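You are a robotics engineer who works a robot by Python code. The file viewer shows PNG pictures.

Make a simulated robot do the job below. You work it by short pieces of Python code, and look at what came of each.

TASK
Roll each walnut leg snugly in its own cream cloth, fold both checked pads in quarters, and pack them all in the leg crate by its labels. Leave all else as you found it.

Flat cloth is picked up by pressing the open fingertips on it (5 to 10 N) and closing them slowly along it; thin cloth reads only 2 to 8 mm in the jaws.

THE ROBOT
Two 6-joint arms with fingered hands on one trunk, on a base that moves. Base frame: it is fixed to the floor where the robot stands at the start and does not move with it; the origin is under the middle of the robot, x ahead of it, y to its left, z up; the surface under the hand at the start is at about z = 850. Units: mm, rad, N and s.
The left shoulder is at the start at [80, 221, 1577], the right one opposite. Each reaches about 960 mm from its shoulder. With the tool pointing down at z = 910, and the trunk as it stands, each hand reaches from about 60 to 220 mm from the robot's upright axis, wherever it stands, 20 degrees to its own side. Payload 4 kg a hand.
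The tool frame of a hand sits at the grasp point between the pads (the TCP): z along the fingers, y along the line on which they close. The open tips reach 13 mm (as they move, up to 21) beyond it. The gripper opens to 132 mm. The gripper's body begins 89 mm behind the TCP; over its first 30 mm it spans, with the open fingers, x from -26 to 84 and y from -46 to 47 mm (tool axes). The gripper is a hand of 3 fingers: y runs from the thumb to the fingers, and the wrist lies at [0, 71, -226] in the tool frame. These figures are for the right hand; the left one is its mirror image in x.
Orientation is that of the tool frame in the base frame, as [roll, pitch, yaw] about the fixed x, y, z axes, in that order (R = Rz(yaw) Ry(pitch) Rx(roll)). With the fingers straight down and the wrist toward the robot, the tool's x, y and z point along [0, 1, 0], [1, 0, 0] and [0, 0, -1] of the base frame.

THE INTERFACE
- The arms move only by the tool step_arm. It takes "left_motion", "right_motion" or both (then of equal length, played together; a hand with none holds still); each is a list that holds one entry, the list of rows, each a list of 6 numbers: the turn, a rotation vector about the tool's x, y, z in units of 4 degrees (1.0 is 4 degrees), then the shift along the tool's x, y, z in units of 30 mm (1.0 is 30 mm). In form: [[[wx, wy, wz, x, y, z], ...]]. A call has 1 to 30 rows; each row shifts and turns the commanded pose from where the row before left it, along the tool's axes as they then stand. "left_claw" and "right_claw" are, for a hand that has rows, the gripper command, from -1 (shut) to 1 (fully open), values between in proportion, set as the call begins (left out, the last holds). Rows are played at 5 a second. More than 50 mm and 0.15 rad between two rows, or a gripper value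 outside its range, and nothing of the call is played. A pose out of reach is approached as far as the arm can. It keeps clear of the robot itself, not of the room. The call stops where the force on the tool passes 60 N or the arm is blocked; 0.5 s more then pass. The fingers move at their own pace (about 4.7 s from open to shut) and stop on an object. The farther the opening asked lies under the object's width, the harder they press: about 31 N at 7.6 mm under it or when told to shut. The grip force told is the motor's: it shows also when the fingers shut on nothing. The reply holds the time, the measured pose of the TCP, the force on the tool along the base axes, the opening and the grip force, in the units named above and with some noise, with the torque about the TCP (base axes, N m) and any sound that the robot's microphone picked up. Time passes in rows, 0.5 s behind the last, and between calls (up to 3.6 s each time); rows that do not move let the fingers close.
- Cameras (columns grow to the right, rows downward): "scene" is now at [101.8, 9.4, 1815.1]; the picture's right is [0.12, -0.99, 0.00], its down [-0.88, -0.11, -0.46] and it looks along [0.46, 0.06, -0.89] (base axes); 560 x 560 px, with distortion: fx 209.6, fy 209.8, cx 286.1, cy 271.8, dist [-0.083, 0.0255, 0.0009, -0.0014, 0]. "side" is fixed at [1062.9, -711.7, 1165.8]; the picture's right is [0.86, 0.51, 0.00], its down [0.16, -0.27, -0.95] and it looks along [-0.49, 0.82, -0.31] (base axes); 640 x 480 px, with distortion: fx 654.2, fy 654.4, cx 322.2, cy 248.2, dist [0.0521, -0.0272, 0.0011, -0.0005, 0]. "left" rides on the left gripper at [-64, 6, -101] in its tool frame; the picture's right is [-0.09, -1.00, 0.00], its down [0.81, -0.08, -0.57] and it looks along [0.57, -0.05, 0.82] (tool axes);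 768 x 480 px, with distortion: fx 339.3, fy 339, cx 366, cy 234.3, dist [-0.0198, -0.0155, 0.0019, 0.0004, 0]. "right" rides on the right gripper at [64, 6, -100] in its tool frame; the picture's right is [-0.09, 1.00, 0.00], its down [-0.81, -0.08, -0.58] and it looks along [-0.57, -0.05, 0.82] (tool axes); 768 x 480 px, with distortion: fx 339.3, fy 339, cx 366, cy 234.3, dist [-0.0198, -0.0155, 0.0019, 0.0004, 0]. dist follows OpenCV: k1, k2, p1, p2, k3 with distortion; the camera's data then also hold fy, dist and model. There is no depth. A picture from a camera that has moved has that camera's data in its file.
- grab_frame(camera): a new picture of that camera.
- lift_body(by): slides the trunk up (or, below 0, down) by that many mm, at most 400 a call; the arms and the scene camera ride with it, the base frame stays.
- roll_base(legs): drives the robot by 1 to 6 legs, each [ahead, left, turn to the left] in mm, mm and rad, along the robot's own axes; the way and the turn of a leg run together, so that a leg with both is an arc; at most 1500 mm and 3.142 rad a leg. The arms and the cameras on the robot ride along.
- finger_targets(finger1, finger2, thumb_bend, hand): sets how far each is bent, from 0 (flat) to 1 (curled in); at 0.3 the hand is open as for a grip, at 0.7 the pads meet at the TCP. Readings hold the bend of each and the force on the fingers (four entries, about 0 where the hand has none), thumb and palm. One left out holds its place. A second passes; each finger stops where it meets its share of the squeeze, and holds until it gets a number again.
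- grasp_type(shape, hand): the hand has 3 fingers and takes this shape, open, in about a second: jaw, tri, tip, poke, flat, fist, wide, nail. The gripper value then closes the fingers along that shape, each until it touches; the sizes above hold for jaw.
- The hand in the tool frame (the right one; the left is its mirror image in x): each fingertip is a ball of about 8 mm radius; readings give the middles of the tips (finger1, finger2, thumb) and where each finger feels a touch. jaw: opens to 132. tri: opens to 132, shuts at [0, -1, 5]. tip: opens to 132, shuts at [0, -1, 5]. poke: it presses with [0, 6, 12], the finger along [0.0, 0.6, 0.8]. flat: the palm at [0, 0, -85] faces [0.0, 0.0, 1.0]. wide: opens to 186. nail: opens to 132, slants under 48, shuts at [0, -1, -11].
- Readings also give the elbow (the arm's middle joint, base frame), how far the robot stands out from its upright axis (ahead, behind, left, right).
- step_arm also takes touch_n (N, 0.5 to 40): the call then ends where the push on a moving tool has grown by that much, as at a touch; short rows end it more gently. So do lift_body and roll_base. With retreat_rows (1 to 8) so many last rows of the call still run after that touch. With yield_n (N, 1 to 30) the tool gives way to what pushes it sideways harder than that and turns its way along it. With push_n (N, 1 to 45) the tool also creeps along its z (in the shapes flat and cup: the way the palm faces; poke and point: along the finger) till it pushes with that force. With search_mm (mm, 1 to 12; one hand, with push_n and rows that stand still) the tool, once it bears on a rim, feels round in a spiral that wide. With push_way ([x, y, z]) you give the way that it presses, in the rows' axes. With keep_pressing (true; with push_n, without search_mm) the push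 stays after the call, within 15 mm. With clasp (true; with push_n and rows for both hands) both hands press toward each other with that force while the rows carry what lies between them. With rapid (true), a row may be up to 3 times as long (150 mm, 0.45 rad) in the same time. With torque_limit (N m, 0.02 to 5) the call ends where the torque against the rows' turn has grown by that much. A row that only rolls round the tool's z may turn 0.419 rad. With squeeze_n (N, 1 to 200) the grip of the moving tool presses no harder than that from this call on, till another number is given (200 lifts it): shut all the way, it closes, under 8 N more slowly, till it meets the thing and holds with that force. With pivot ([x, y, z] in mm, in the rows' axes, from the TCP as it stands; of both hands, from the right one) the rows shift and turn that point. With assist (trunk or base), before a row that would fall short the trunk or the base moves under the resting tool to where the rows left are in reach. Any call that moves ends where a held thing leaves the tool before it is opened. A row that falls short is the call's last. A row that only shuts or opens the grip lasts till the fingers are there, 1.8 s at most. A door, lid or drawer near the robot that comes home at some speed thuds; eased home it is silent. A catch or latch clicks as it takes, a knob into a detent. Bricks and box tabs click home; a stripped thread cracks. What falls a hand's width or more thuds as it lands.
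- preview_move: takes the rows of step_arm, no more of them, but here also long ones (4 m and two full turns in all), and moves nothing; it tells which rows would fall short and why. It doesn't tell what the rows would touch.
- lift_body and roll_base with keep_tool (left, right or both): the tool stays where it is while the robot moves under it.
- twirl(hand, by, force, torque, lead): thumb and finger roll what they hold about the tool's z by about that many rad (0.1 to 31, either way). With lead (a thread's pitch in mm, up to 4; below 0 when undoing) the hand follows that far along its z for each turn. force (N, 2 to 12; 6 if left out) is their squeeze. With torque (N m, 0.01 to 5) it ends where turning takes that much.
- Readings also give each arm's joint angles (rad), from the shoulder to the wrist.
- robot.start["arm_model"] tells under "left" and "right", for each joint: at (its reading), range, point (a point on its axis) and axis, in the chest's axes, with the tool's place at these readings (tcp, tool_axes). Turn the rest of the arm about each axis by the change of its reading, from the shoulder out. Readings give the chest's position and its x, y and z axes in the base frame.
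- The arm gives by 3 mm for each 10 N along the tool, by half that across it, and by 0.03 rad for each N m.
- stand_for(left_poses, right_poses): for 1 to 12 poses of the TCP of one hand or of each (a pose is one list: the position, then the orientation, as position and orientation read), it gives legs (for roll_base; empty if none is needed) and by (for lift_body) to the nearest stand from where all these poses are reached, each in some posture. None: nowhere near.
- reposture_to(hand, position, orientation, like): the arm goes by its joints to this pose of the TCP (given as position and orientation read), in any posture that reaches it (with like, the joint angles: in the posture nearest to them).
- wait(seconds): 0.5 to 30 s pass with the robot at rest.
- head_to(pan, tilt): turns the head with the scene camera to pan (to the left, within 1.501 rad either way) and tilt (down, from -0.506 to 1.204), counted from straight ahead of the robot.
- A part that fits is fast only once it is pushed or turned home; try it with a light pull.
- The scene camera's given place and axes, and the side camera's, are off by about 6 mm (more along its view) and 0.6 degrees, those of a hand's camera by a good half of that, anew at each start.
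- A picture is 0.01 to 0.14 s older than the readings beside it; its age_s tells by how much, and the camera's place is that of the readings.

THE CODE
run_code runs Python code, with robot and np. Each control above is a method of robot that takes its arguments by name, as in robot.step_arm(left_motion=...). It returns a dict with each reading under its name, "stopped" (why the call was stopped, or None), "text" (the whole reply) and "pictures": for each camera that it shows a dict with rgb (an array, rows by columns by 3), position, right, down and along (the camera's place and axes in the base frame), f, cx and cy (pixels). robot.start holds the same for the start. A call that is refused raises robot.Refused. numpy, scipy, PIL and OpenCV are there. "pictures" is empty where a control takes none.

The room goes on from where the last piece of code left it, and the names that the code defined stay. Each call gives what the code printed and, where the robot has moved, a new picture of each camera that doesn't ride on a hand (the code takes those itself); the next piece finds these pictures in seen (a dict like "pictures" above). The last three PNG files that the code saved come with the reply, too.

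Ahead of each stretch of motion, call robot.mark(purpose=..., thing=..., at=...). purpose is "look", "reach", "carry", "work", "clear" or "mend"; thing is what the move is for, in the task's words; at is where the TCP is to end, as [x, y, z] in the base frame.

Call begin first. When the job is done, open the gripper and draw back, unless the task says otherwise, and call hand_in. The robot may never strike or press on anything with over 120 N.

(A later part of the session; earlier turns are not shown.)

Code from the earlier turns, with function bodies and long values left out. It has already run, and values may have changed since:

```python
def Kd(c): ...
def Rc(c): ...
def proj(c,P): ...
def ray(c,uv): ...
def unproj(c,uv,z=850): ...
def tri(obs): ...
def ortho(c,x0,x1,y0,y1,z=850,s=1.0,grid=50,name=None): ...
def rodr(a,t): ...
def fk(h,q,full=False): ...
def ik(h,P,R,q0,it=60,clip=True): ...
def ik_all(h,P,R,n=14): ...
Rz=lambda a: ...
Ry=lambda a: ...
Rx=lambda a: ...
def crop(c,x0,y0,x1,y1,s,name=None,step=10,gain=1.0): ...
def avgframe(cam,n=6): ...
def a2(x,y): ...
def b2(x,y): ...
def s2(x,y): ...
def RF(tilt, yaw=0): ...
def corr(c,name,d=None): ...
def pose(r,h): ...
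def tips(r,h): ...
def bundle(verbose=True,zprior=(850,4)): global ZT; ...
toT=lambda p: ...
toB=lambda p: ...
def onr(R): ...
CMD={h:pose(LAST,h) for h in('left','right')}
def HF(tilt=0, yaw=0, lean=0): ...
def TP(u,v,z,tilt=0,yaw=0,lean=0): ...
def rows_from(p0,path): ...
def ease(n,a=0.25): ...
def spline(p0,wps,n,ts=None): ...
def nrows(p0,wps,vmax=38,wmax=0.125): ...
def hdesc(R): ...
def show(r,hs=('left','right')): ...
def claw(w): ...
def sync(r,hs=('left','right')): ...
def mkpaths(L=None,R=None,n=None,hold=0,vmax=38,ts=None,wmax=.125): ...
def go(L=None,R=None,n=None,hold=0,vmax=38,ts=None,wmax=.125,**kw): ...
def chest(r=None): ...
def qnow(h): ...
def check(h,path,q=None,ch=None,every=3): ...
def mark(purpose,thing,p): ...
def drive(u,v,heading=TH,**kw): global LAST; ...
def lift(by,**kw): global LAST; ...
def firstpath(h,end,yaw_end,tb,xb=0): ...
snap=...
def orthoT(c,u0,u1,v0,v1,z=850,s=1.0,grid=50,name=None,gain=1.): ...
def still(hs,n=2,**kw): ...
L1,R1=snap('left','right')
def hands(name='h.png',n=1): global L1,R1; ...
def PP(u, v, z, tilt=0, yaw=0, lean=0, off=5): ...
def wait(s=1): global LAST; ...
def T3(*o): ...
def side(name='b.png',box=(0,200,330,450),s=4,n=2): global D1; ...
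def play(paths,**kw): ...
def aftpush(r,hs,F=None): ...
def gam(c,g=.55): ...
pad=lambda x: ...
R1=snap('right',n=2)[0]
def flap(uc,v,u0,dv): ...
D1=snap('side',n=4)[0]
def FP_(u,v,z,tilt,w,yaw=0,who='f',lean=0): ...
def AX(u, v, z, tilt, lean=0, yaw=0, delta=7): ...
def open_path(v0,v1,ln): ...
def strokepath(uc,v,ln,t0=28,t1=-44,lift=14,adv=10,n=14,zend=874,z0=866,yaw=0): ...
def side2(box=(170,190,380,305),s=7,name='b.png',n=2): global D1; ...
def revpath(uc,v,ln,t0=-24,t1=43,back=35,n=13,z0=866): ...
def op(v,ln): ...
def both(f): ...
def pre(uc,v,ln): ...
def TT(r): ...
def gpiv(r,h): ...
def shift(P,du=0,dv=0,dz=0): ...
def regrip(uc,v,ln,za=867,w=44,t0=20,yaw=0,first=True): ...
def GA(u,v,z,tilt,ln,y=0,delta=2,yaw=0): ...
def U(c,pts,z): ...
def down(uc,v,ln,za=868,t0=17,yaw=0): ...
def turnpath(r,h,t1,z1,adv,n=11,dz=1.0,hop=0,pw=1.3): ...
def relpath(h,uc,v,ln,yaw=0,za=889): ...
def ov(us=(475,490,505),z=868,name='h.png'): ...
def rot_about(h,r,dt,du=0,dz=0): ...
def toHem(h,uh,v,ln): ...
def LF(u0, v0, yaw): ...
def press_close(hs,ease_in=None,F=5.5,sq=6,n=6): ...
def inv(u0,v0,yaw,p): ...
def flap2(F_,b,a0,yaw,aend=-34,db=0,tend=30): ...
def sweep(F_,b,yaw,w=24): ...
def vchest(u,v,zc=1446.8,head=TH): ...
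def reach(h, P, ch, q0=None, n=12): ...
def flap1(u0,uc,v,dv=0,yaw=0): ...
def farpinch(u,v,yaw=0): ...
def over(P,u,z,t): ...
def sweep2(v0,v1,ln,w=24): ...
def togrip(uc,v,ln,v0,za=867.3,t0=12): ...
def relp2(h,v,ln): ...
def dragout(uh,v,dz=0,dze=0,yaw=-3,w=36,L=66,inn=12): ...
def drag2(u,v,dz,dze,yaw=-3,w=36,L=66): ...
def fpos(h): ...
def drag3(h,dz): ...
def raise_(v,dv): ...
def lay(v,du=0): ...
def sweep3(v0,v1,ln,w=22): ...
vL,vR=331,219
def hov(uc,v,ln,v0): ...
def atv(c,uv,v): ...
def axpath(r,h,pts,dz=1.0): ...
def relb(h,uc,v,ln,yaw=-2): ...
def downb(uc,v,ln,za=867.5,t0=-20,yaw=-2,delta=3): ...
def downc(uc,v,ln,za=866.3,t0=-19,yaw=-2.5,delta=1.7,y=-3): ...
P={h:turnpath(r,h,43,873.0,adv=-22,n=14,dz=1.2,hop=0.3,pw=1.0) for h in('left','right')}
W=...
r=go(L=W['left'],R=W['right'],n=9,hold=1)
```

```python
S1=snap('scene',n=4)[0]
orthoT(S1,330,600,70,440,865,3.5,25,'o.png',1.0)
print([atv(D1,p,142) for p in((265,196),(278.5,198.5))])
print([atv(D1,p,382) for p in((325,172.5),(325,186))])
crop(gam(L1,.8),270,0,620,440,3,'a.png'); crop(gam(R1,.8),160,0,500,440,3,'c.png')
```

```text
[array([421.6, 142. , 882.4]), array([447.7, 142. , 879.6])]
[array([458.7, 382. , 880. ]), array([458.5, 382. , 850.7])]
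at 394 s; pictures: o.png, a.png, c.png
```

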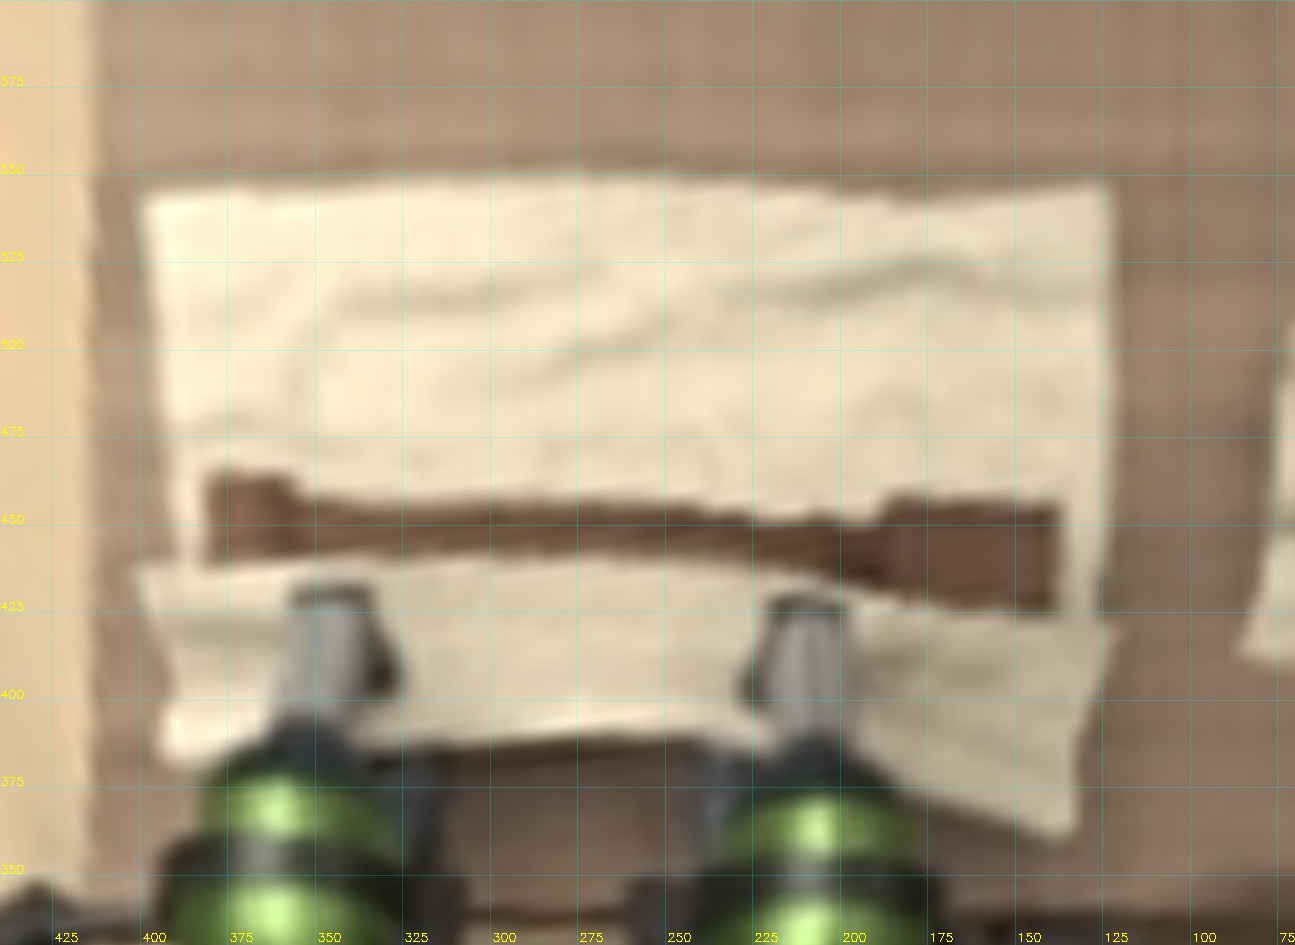

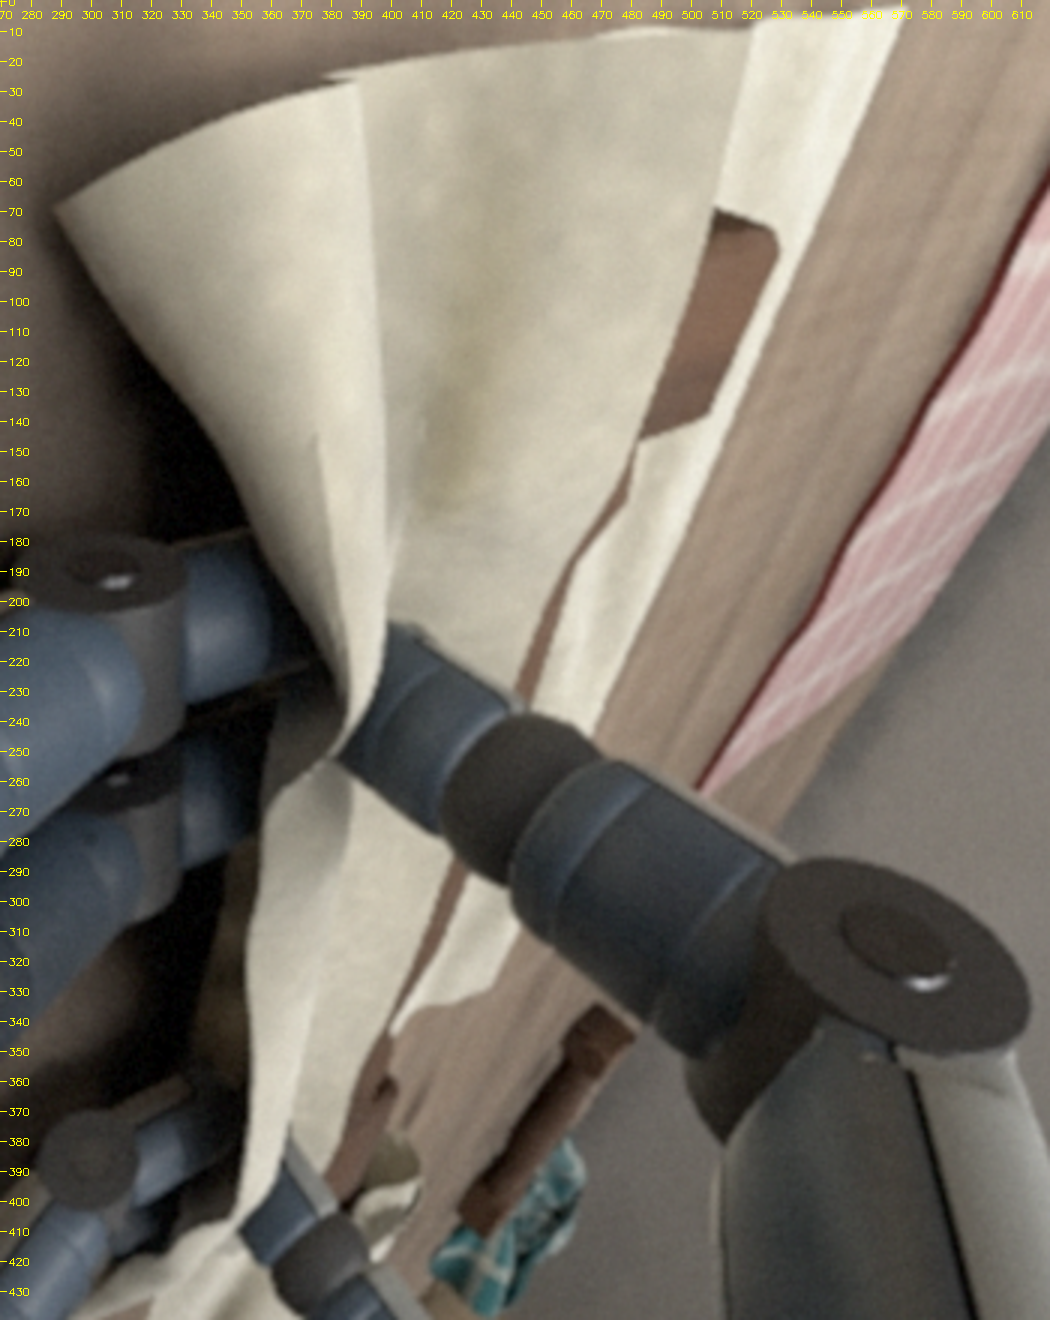

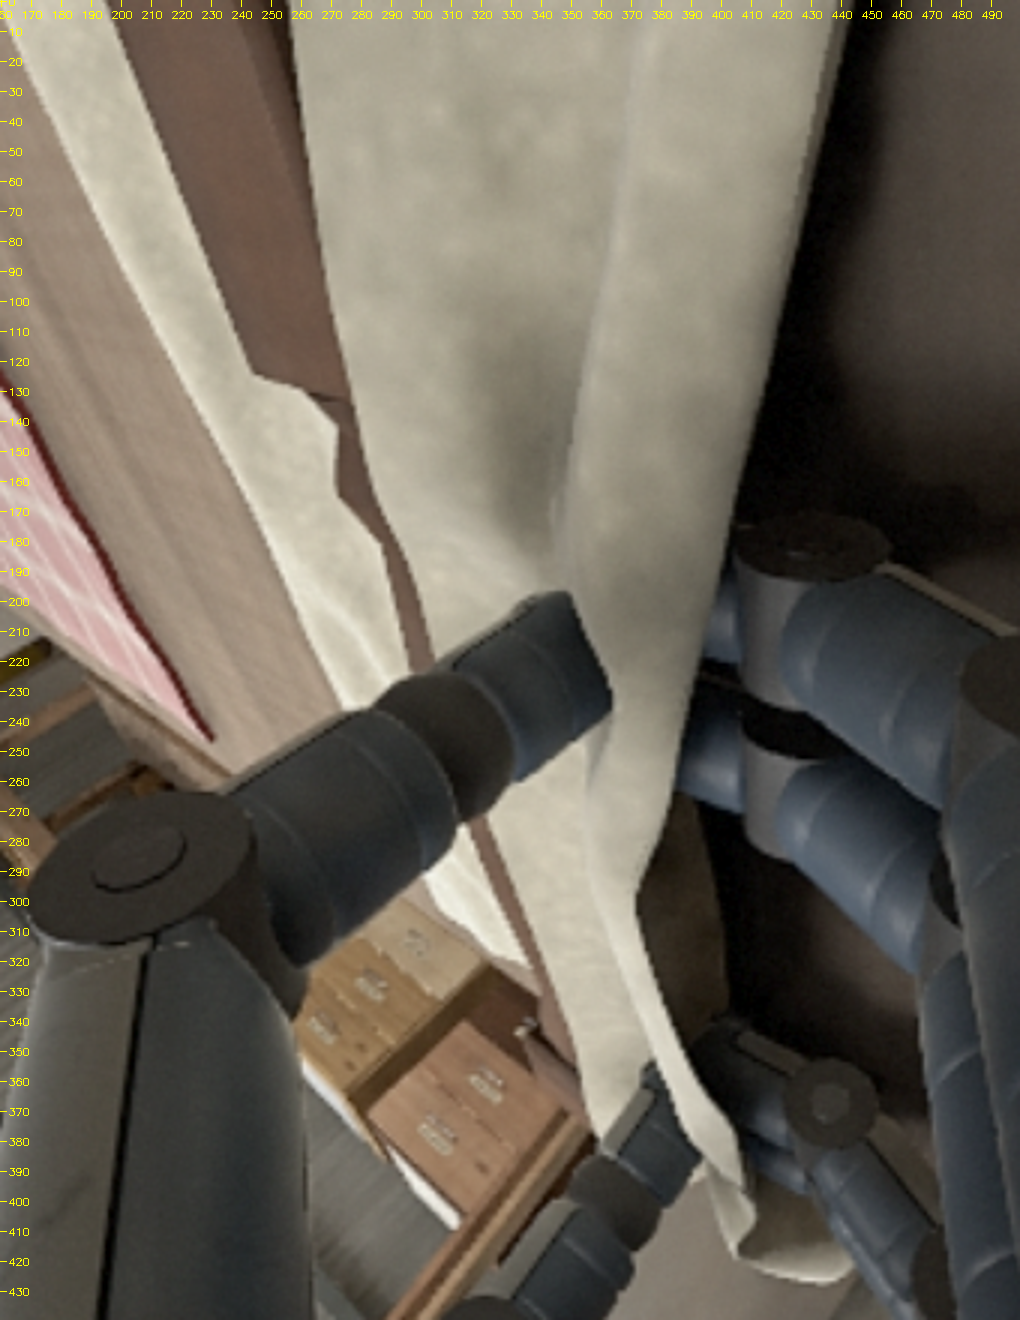

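```python
uL,uR=442,438
def cw(uc,v,ln,pts): return [PP(uc+a,v,z,t,-2.3,ln) for a,z,t in pts]
pts=[(-37,890,44),(-29,900,44),(-20,904,44)]
Lw=cw(uL,vL+0.5,-6,pts); Rw=cw(uR,vR,6,pts)
mark('mend','cream cloth',Rw[-1])
r=go(L=Lw,R=Rw,n=8,hold=1,squeeze_n=7); show(r); TT(r)
hands(n=2); side2((220,150,360,230),10,'b.png',n=3)
```

```text
t 395.8 stopped None
  left [418.2 330.9 907.8] tilt,yaw,lean [44.1 -2.2 -6. ] err [-0.3 -1.1  0.2] F [-0.9  0.1 -2. ] w 3.4 g 6.9 ff [0.0, 0.1, 0.1, 0.0, 0.1, 0.1]
  right [414.4 220.7 907.5] tilt,yaw,lean [44.2 -2.2  6.1] err [-0.1  2.  -0.1] F [-0.2 -0.4  1.7] w 2.6 g 6.9 ff [0.1, 0.0, 0.0, 0.0, 0.0, 0.0]
   ["left joints allow a turn about the tool's z of: [0.873, -5.061]", "right joints allow a turn about the tool's z of: [1.571, -1.047]"]
t 395.8 stopped None
  left [418.2 330.9 907.8] tilt,yaw,lean [44.1 -2.2 -6. ] err [-0.3 -1.1  0.2] F [-0.9  0.1 -2. ] w 3.4 g 6.9 ff [0.0, 0.1, 0.1, 0.0, 0.1, 0.1]
  right [414.4 220.7 907.5] tilt,yaw,lean [44.2 -2.2  6.1] err [-0.1  2.  -0.1] F [-0.2 -0.4  1.7] w 2.6 g 6.9 ff [0.1, 0.0, 0.0, 0.0, 0.0, 0.0]
   ["left joints allow a turn about the tool's z of: [0.873, -5.061]", "right joints allow a turn about the tool's z of: [1.571, -1.047]"]
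   tips left [[418.1, 342.6, 901.4], [418.5, 318.7, 904.2], [425.7, 331.3, 912.3]] gap 11.9
   tips right [[414.5, 209.8, 900.6], [416.3, 233.3, 903.5], [422.1, 219.7, 912.7]] gap 12.3
at 396 s; pictures: scene, side, h.png, b.png
```

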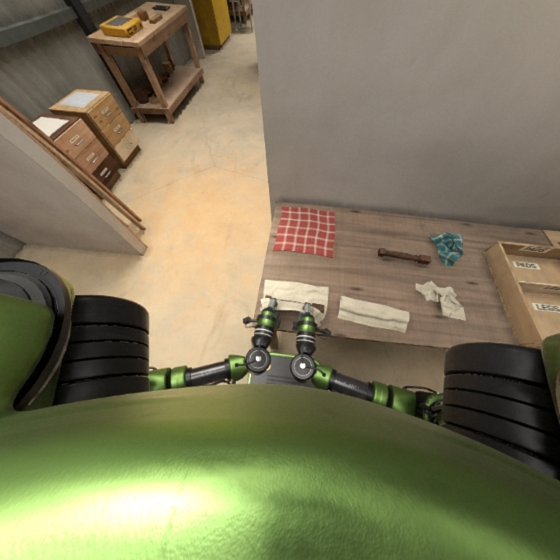

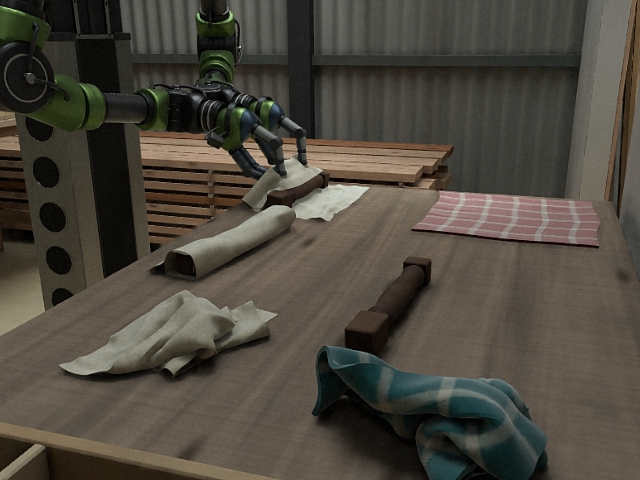

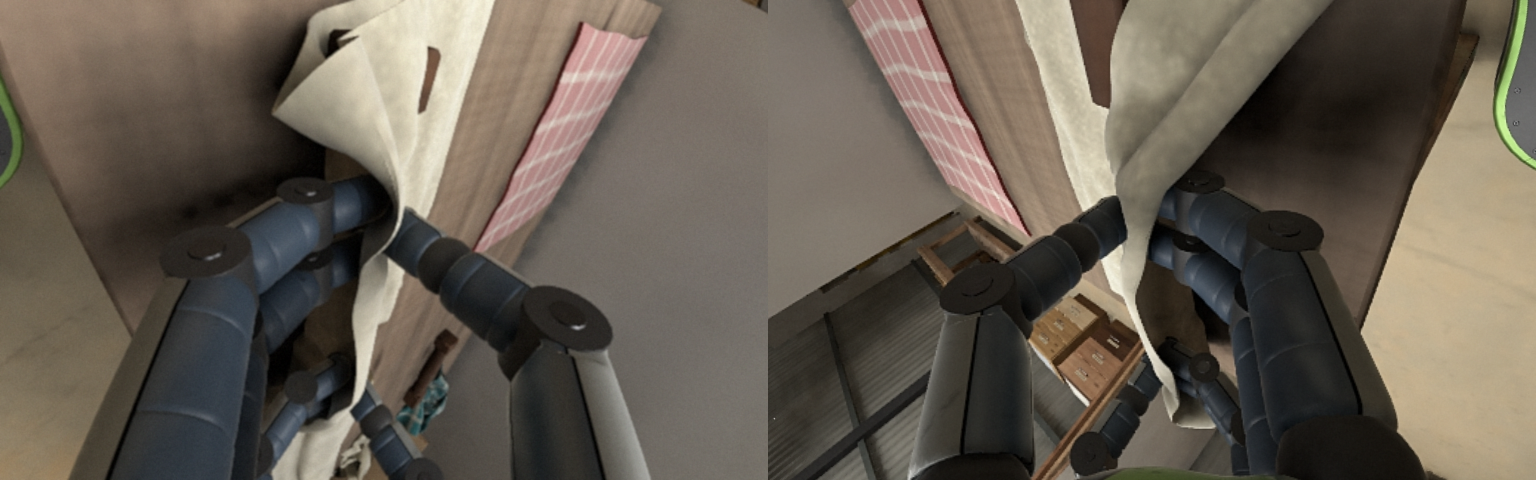

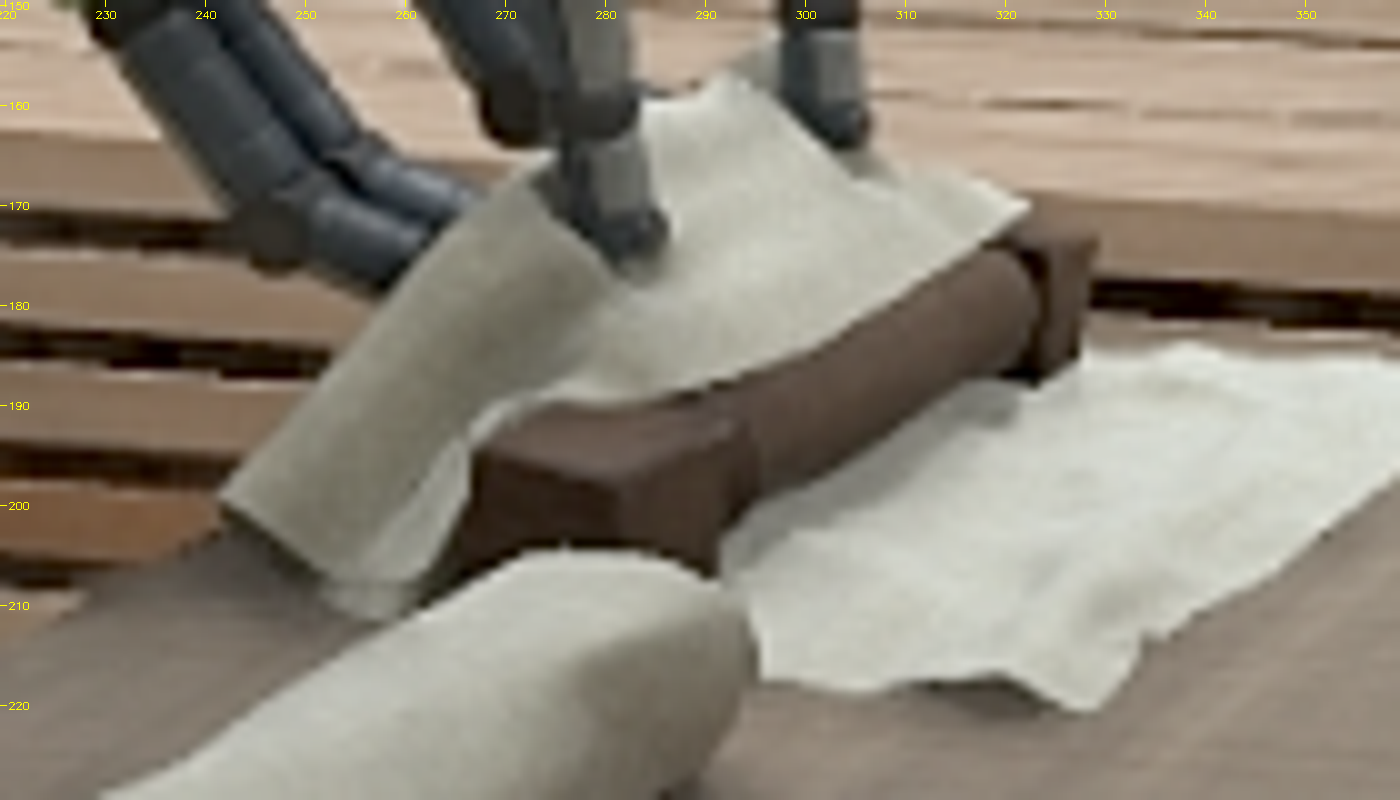

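```python
uL,uR=446,442
pts=[(-14,902,36),(-3,899,25),(6,896.5,15)]
Lw=cw(uL,vL+0.5,-6,pts); Rw=cw(uR,vR,6,pts)
mark('work','cream cloth',Rw[-1])
r=go(L=Lw,R=Rw,n=9,hold=1); show(r); TT(r)
hands(n=2); side2((230,150,370,230),10,'b.png',n=3)
```

```text
t 398.2 stopped None
  left [450.1 331.4 901.8] tilt,yaw,lean [15.2 -2.4 -5.9] err [-0.6 -0.7  0.5] F [-0.9 -0.6 -1.6] w 3.4 g 7.0 ff [0.0, 0.0, 0.1, 0.1, 0.0, 0.1]
  right [446.3 220.7 901.6] tilt,yaw,lean [15.5 -2.2  6.2] err [-0.4  2.1  0.3] F [-0.2 -0.1  0.9] w 2.3 g 7.1 ff [0.1, 0.0, 0.1, 0.0, 0.0, 0.0]
   ["left joints allow a turn about the tool's z of: [0.349, -1.571]", "right joints allow a turn about the tool's z of: [1.396, -0.524]"]
t 398.2 stopped None
  left [450.1 331.4 901.8] tilt,yaw,lean [15.2 -2.4 -5.9] err [-0.6 -0.7  0.5] F [-0.9 -0.6 -1.6] w 3.4 g 7.0 ff [0.0, 0.0, 0.1, 0.1, 0.0, 0.1]
  right [446.3 220.7 901.6] tilt,yaw,lean [15.5 -2.2  6.2] err [-0.4  2.1  0.3] F [-0.2 -0.1  0.9] w 2.3 g 7.1 ff [0.1, 0.0, 0.1, 0.0, 0.0, 0.0]
   ["left joints allow a turn about the tool's z of: [0.349, -1.571]", "right joints allow a turn about the tool's z of: [1.396, -0.524]"]
   tips left [[447.6, 343.3, 896.3], [447.9, 319.3, 898.4], [458.8, 331.2, 902.2]] gap 11.9
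   tips right [[443.5, 209.0, 896.8], [445.4, 233.3, 897.6], [456.7, 219.6, 902.2]] gap 13.2
at 398 s; pictures: scene, side, h.png, b.png
```

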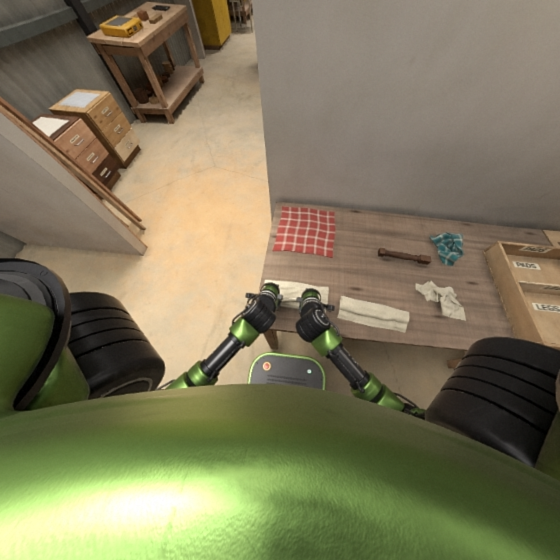

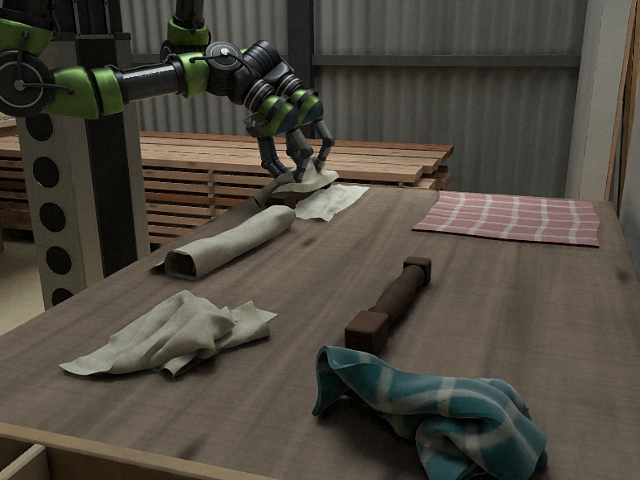

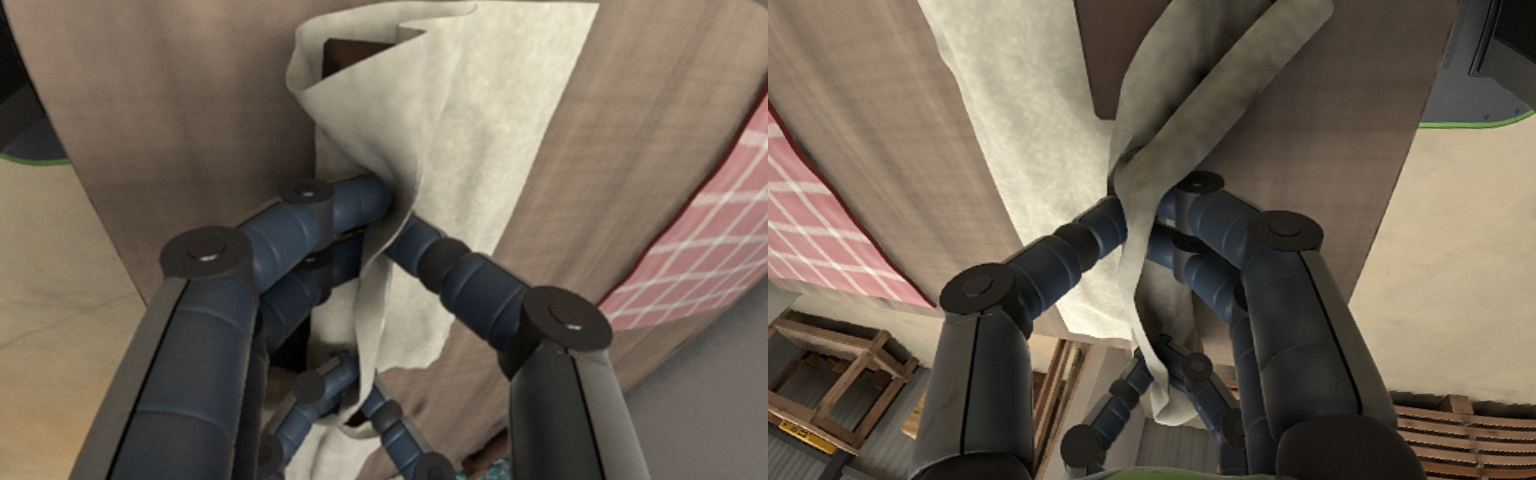

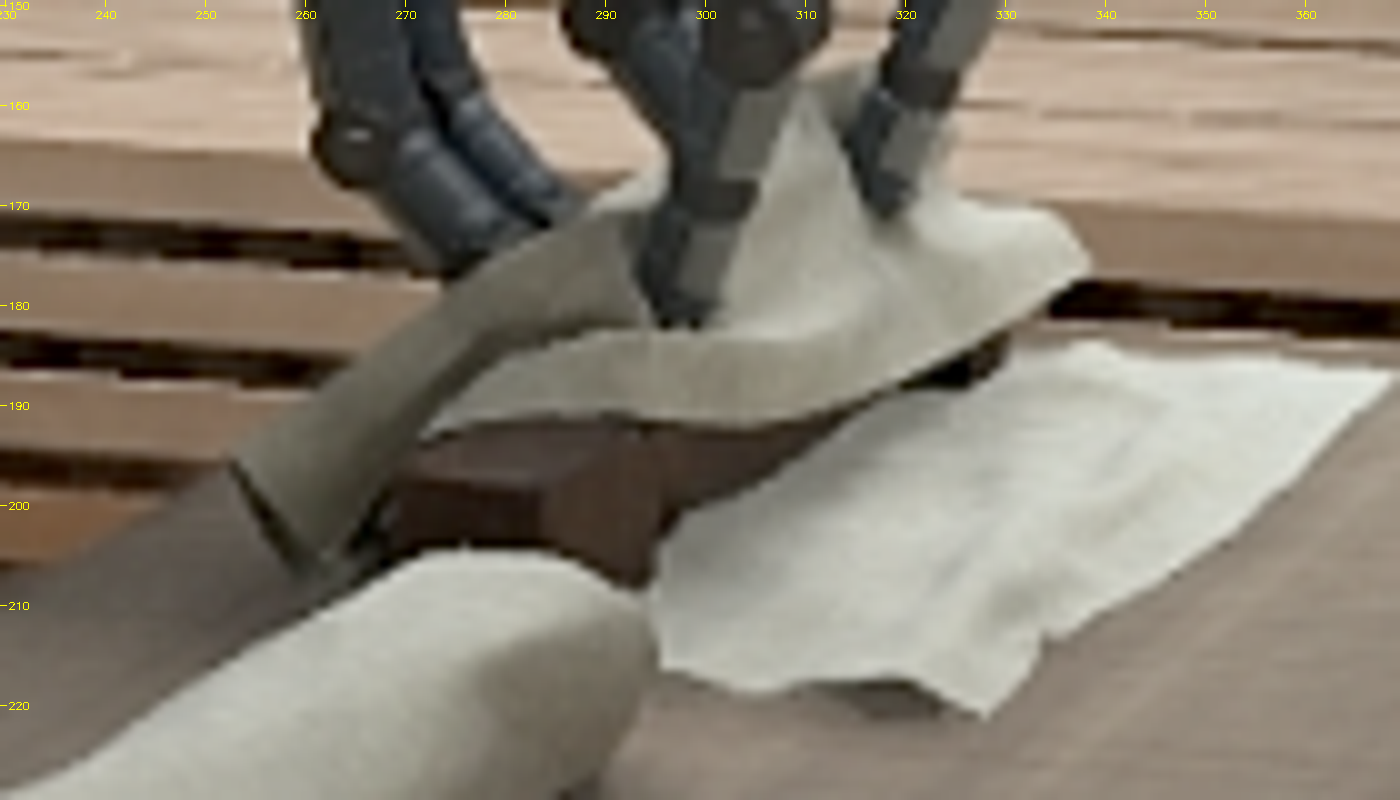

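```python
Rw=[shift(CMD['right'],0,0,0.5),shift(CMD['right'],1,-2,6),shift(CMD['right'],-2,-20,22),PP(432,168,925,12,-2.3,3)]
mark('mend','cream cloth',Rw[-1])
r=go(R=Rw,n=13,ts=[0,5,7,10,13],hold=1,rw=26); show(r); TT(r)
hands(n=2); side2((230,150,370,230),10,'b.png',n=3)
```

```text
t 402.1 stopped None
  right [430.2 169.9 930. ] tilt,yaw,lean [12.3 -2.4  3.2] err [-0.7  2.1  0.1] F [ 0.5 -0.5  0.7] w 25.0 g 0.1 ff [0.1, 0.0, 0.0, 0.1, 0.0, 0.1]
   ["right joints allow a turn about the tool's z of: [1.222, -0.349]"]
t 402.1 stopped None
  left [450.2 331.3 901.7] tilt,yaw,lean [15.2 -2.2 -5.9] err [-0.5 -0.7  0.4] F [-0.8  0.1 -1.4] w 3.1 g 7.0 ff [0.1, 0.0, 0.0, 0.1, 0.0, 0.1]
  right [430.2 169.9 930. ] tilt,yaw,lean [12.3 -2.4  3.2] err [-0.7  2.1  0.1] F [ 0.5 -0.5  0.7] w 25.0 g 0.1 ff [0.1, 0.0, 0.0, 0.1, 0.0, 0.1]
   ["right joints allow a turn about the tool's z of: [1.222, -0.349]"]
   tips left [[447.7, 343.2, 896.2], [448.0, 319.3, 898.3], [458.9, 331.2, 902.1]] gap 11.9
   tips right [[409.9, 158.5, 919.8], [410.8, 183.5, 919.9], [452.5, 168.3, 930.6]] gap 43.6
at 402 s; pictures: scene, side, h.png, b.png
```

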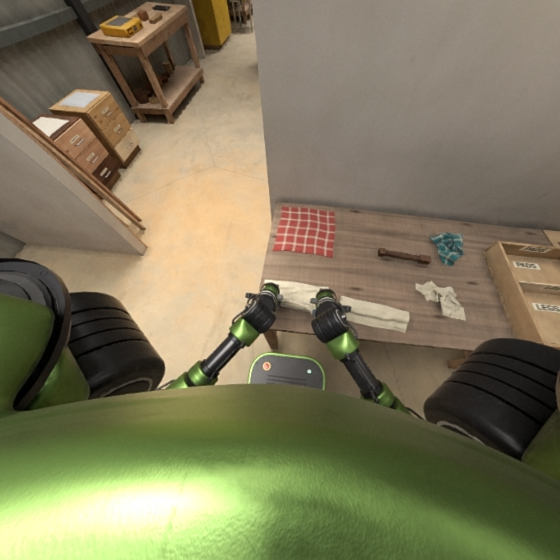

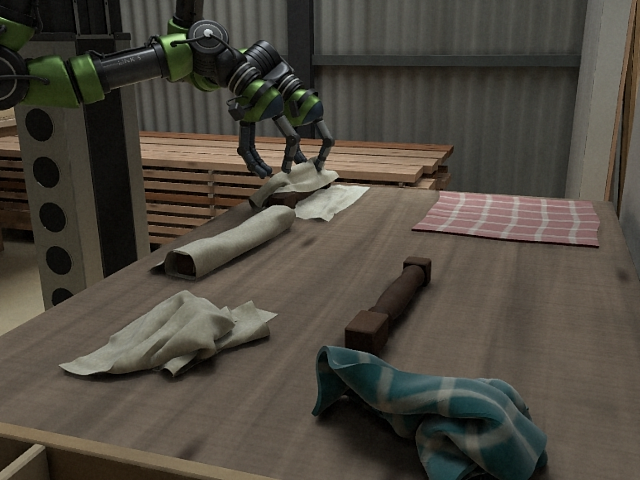

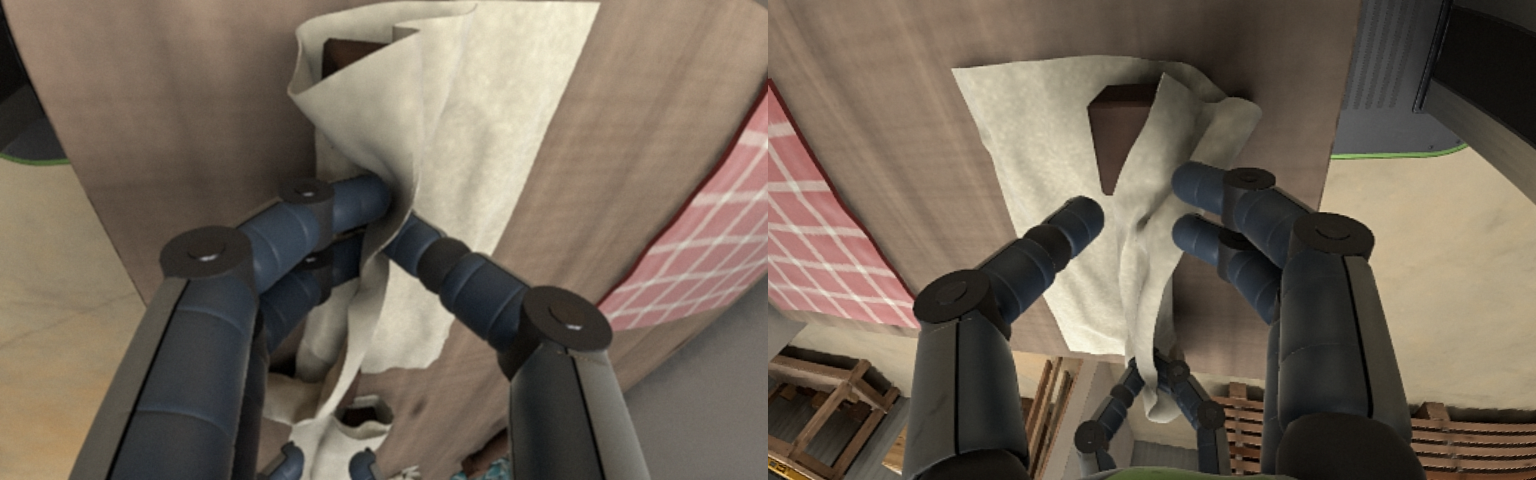

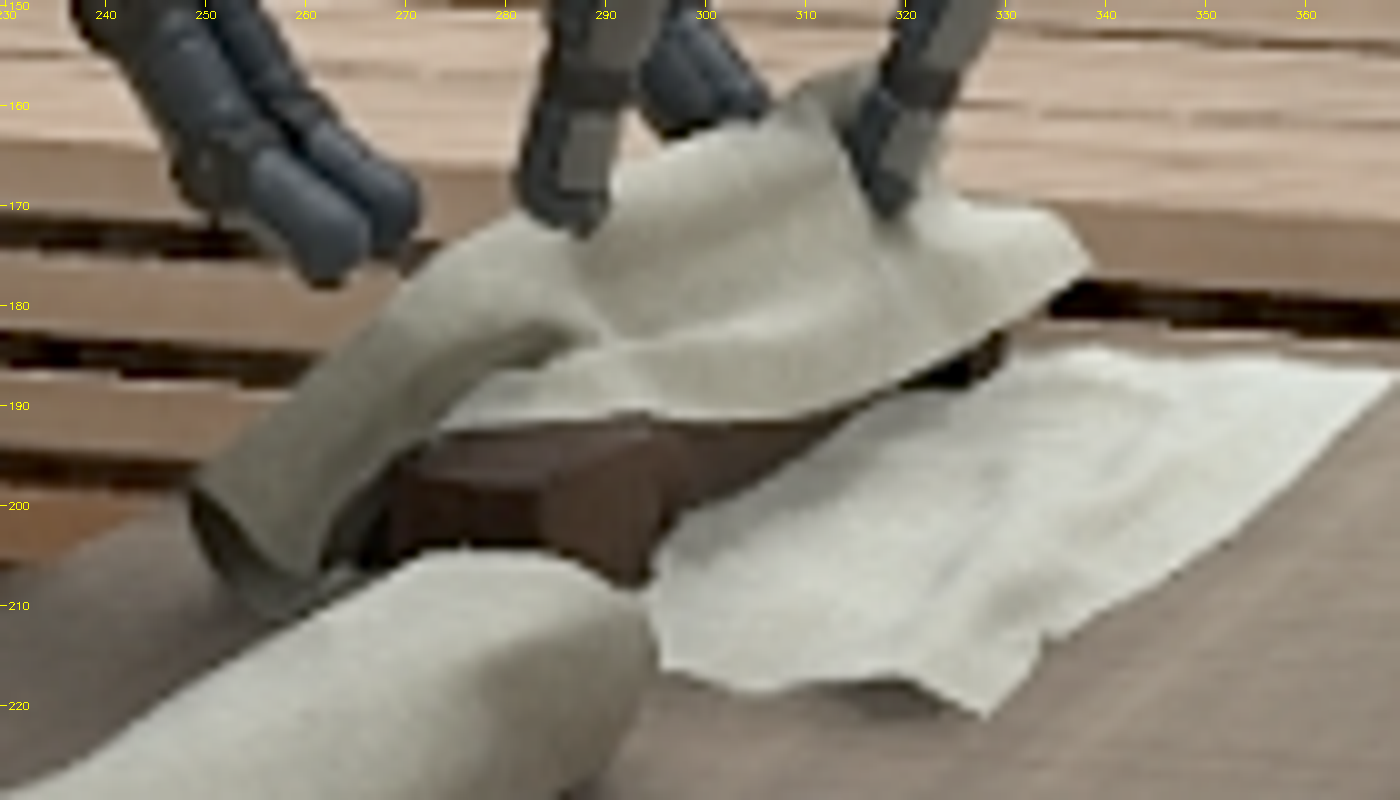

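```python
crop(gam(R1,.8),280,40,520,280,5,'c.png')
print(U(R1,[(320,106),(385,105),(335,192),(346,194),(370,135),(356,160)],881))
print(T3((R1,(396,73)),(D1,(266,198))), T3((R1,(491,108)),(D1,(248.5,199))))
print(U(R1,[(185,69),(300,335)],851))
```

```text
[[459.9, 141.1, 881.0], [429.6, 143.1, 881.0], [462.5, 187.5, 881.0], [456.5, 188.8, 881.0], [438.4, 156.5, 881.0], [447.4, 169.0, 881.0]]
(array([425.5, 131.5, 880.8]), array([2.2, 2.2])) (array([384.4, 150.9, 872.2]), array([0.2, 0.2]))
[[547.8, 122.2, 851.0], [548.3, 372.2, 851.0]]
at 402 s; pictures: c.png
```

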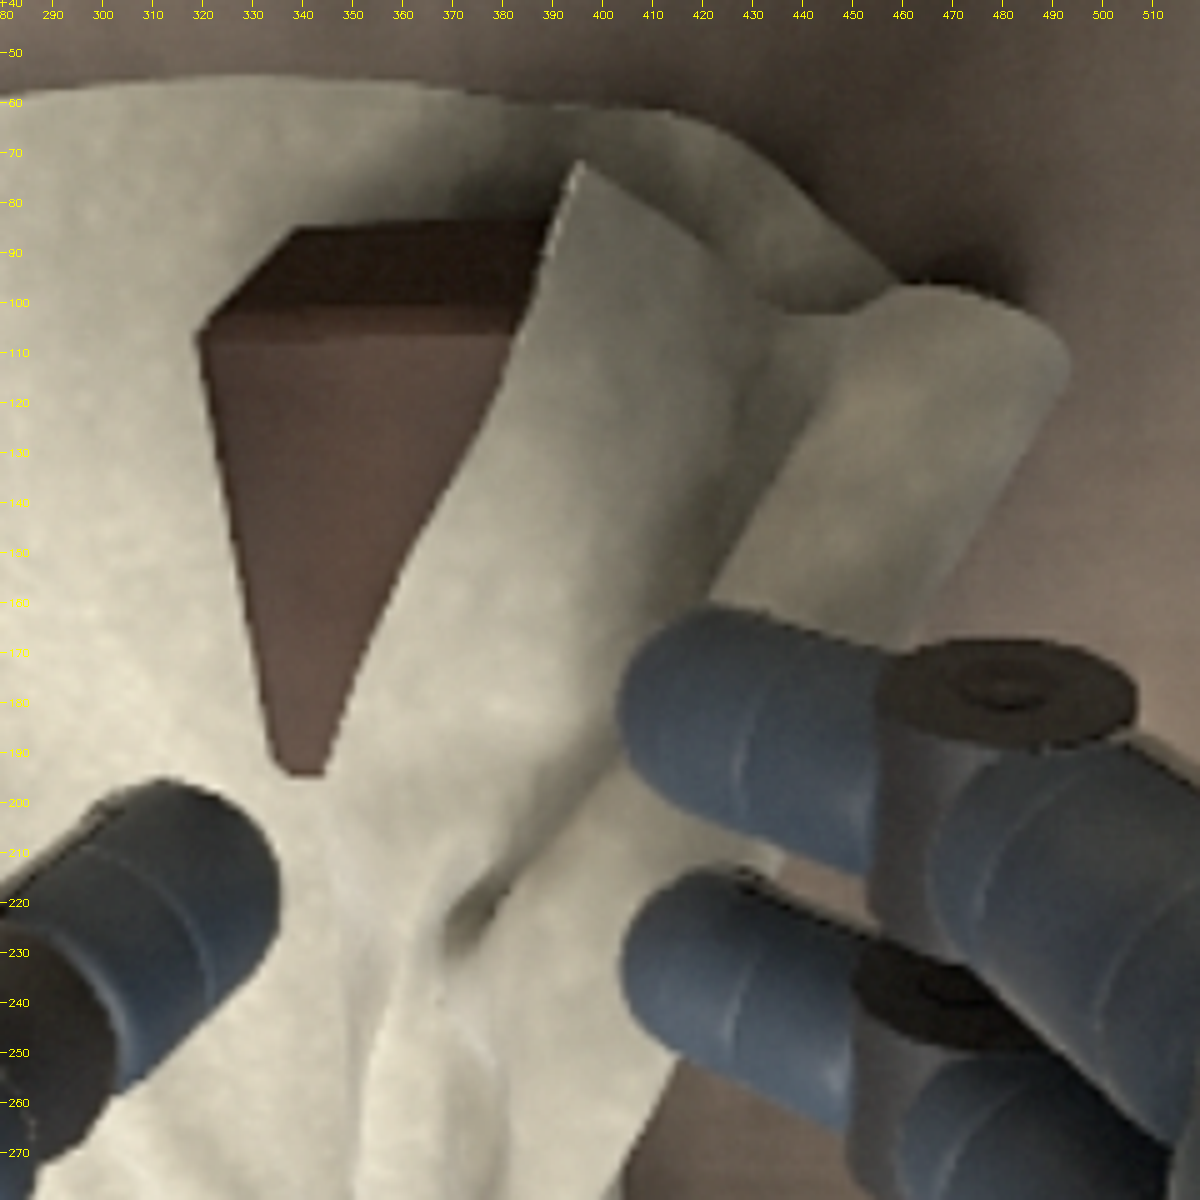

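```python
B0=CMD['right']
Rw=[shift(B0,21,-2,-14),shift(B0,24,-2.5,-30.2)]
mark('mend','cream cloth',shift(B0,47,-2.5,-30))
r=go(R=Rw,n=6,hold=1); show(r,('right',)); TT(r)
if r['right_wrist_force'][2]<9:
    r=go(R=[shift(B0,46,-3.5,-30.2)],n=6,hold=1); show(r,('right',)); TT(r)
hands(n=2); side2((230,150,370,230),10,'b.png',n=3)
```

```text
t 403.7 stopped None
  right [454.3 167.3 901.4] tilt,yaw,lean [12.3 -2.4  3.2] err [-0.6  2.   1.7] F [-0.  -1.1  4.5] w 25.2 g 0.0 ff [0.0, 0.0, 0.1, 0.0, 0.1, 0.1]
   ["right joints allow a turn about the tool's z of: [1.396, -0.349]"]
t 403.7 stopped None
  right [454.3 167.3 901.4] tilt,yaw,lean [12.3 -2.4  3.2] err [-0.6  2.   1.7] F [-0.  -1.1  4.5] w 25.2 g 0.0 ff [0.0, 0.0, 0.1, 0.0, 0.1, 0.1]
   ["right joints allow a turn about the tool's z of: [1.396, -0.349]"]
   tips left [[447.5, 343.3, 896.4], [447.8, 319.3, 898.5], [458.7, 331.3, 902.3]] gap 11.9
   tips right [[435.6, 156.4, 892.1], [434.9, 180.9, 891.3], [476.7, 165.7, 902.0]] gap 42.8
t 405.4 stopped None
  right [476.3 166.  902. ] tilt,yaw,lean [12.1 -2.4  3.2] err [-0.7  1.7  2.3] F [-1.3 -0.6  6.1] w 24.4 g 0.1 ff [0.0, 0.0, 0.0, 0.1, 0.1, 0.0]
   ["right joints allow a turn about the tool's z of: [1.396, -0.349]"]
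t 405.4 stopped None
  right [476.3 166.  902. ] tilt,yaw,lean [12.1 -2.4  3.2] err [-0.7  1.7  2.3] F [-1.3 -0.6  6.1] w 24.4 g 0.1 ff [0.0, 0.0, 0.0, 0.1, 0.1, 0.0]
   ["right joints allow a turn about the tool's z of: [1.396, -0.349]"]
   tips left [[447.5, 343.5, 896.3], [447.8, 319.5, 898.4], [458.8, 331.5, 902.2]] gap 11.9
   tips right [[457.5, 155.1, 892.7], [456.9, 179.6, 891.9], [498.6, 164.4, 902.6]] gap 42.8
at 405 s; pictures: scene, side, h.png, b.png
```

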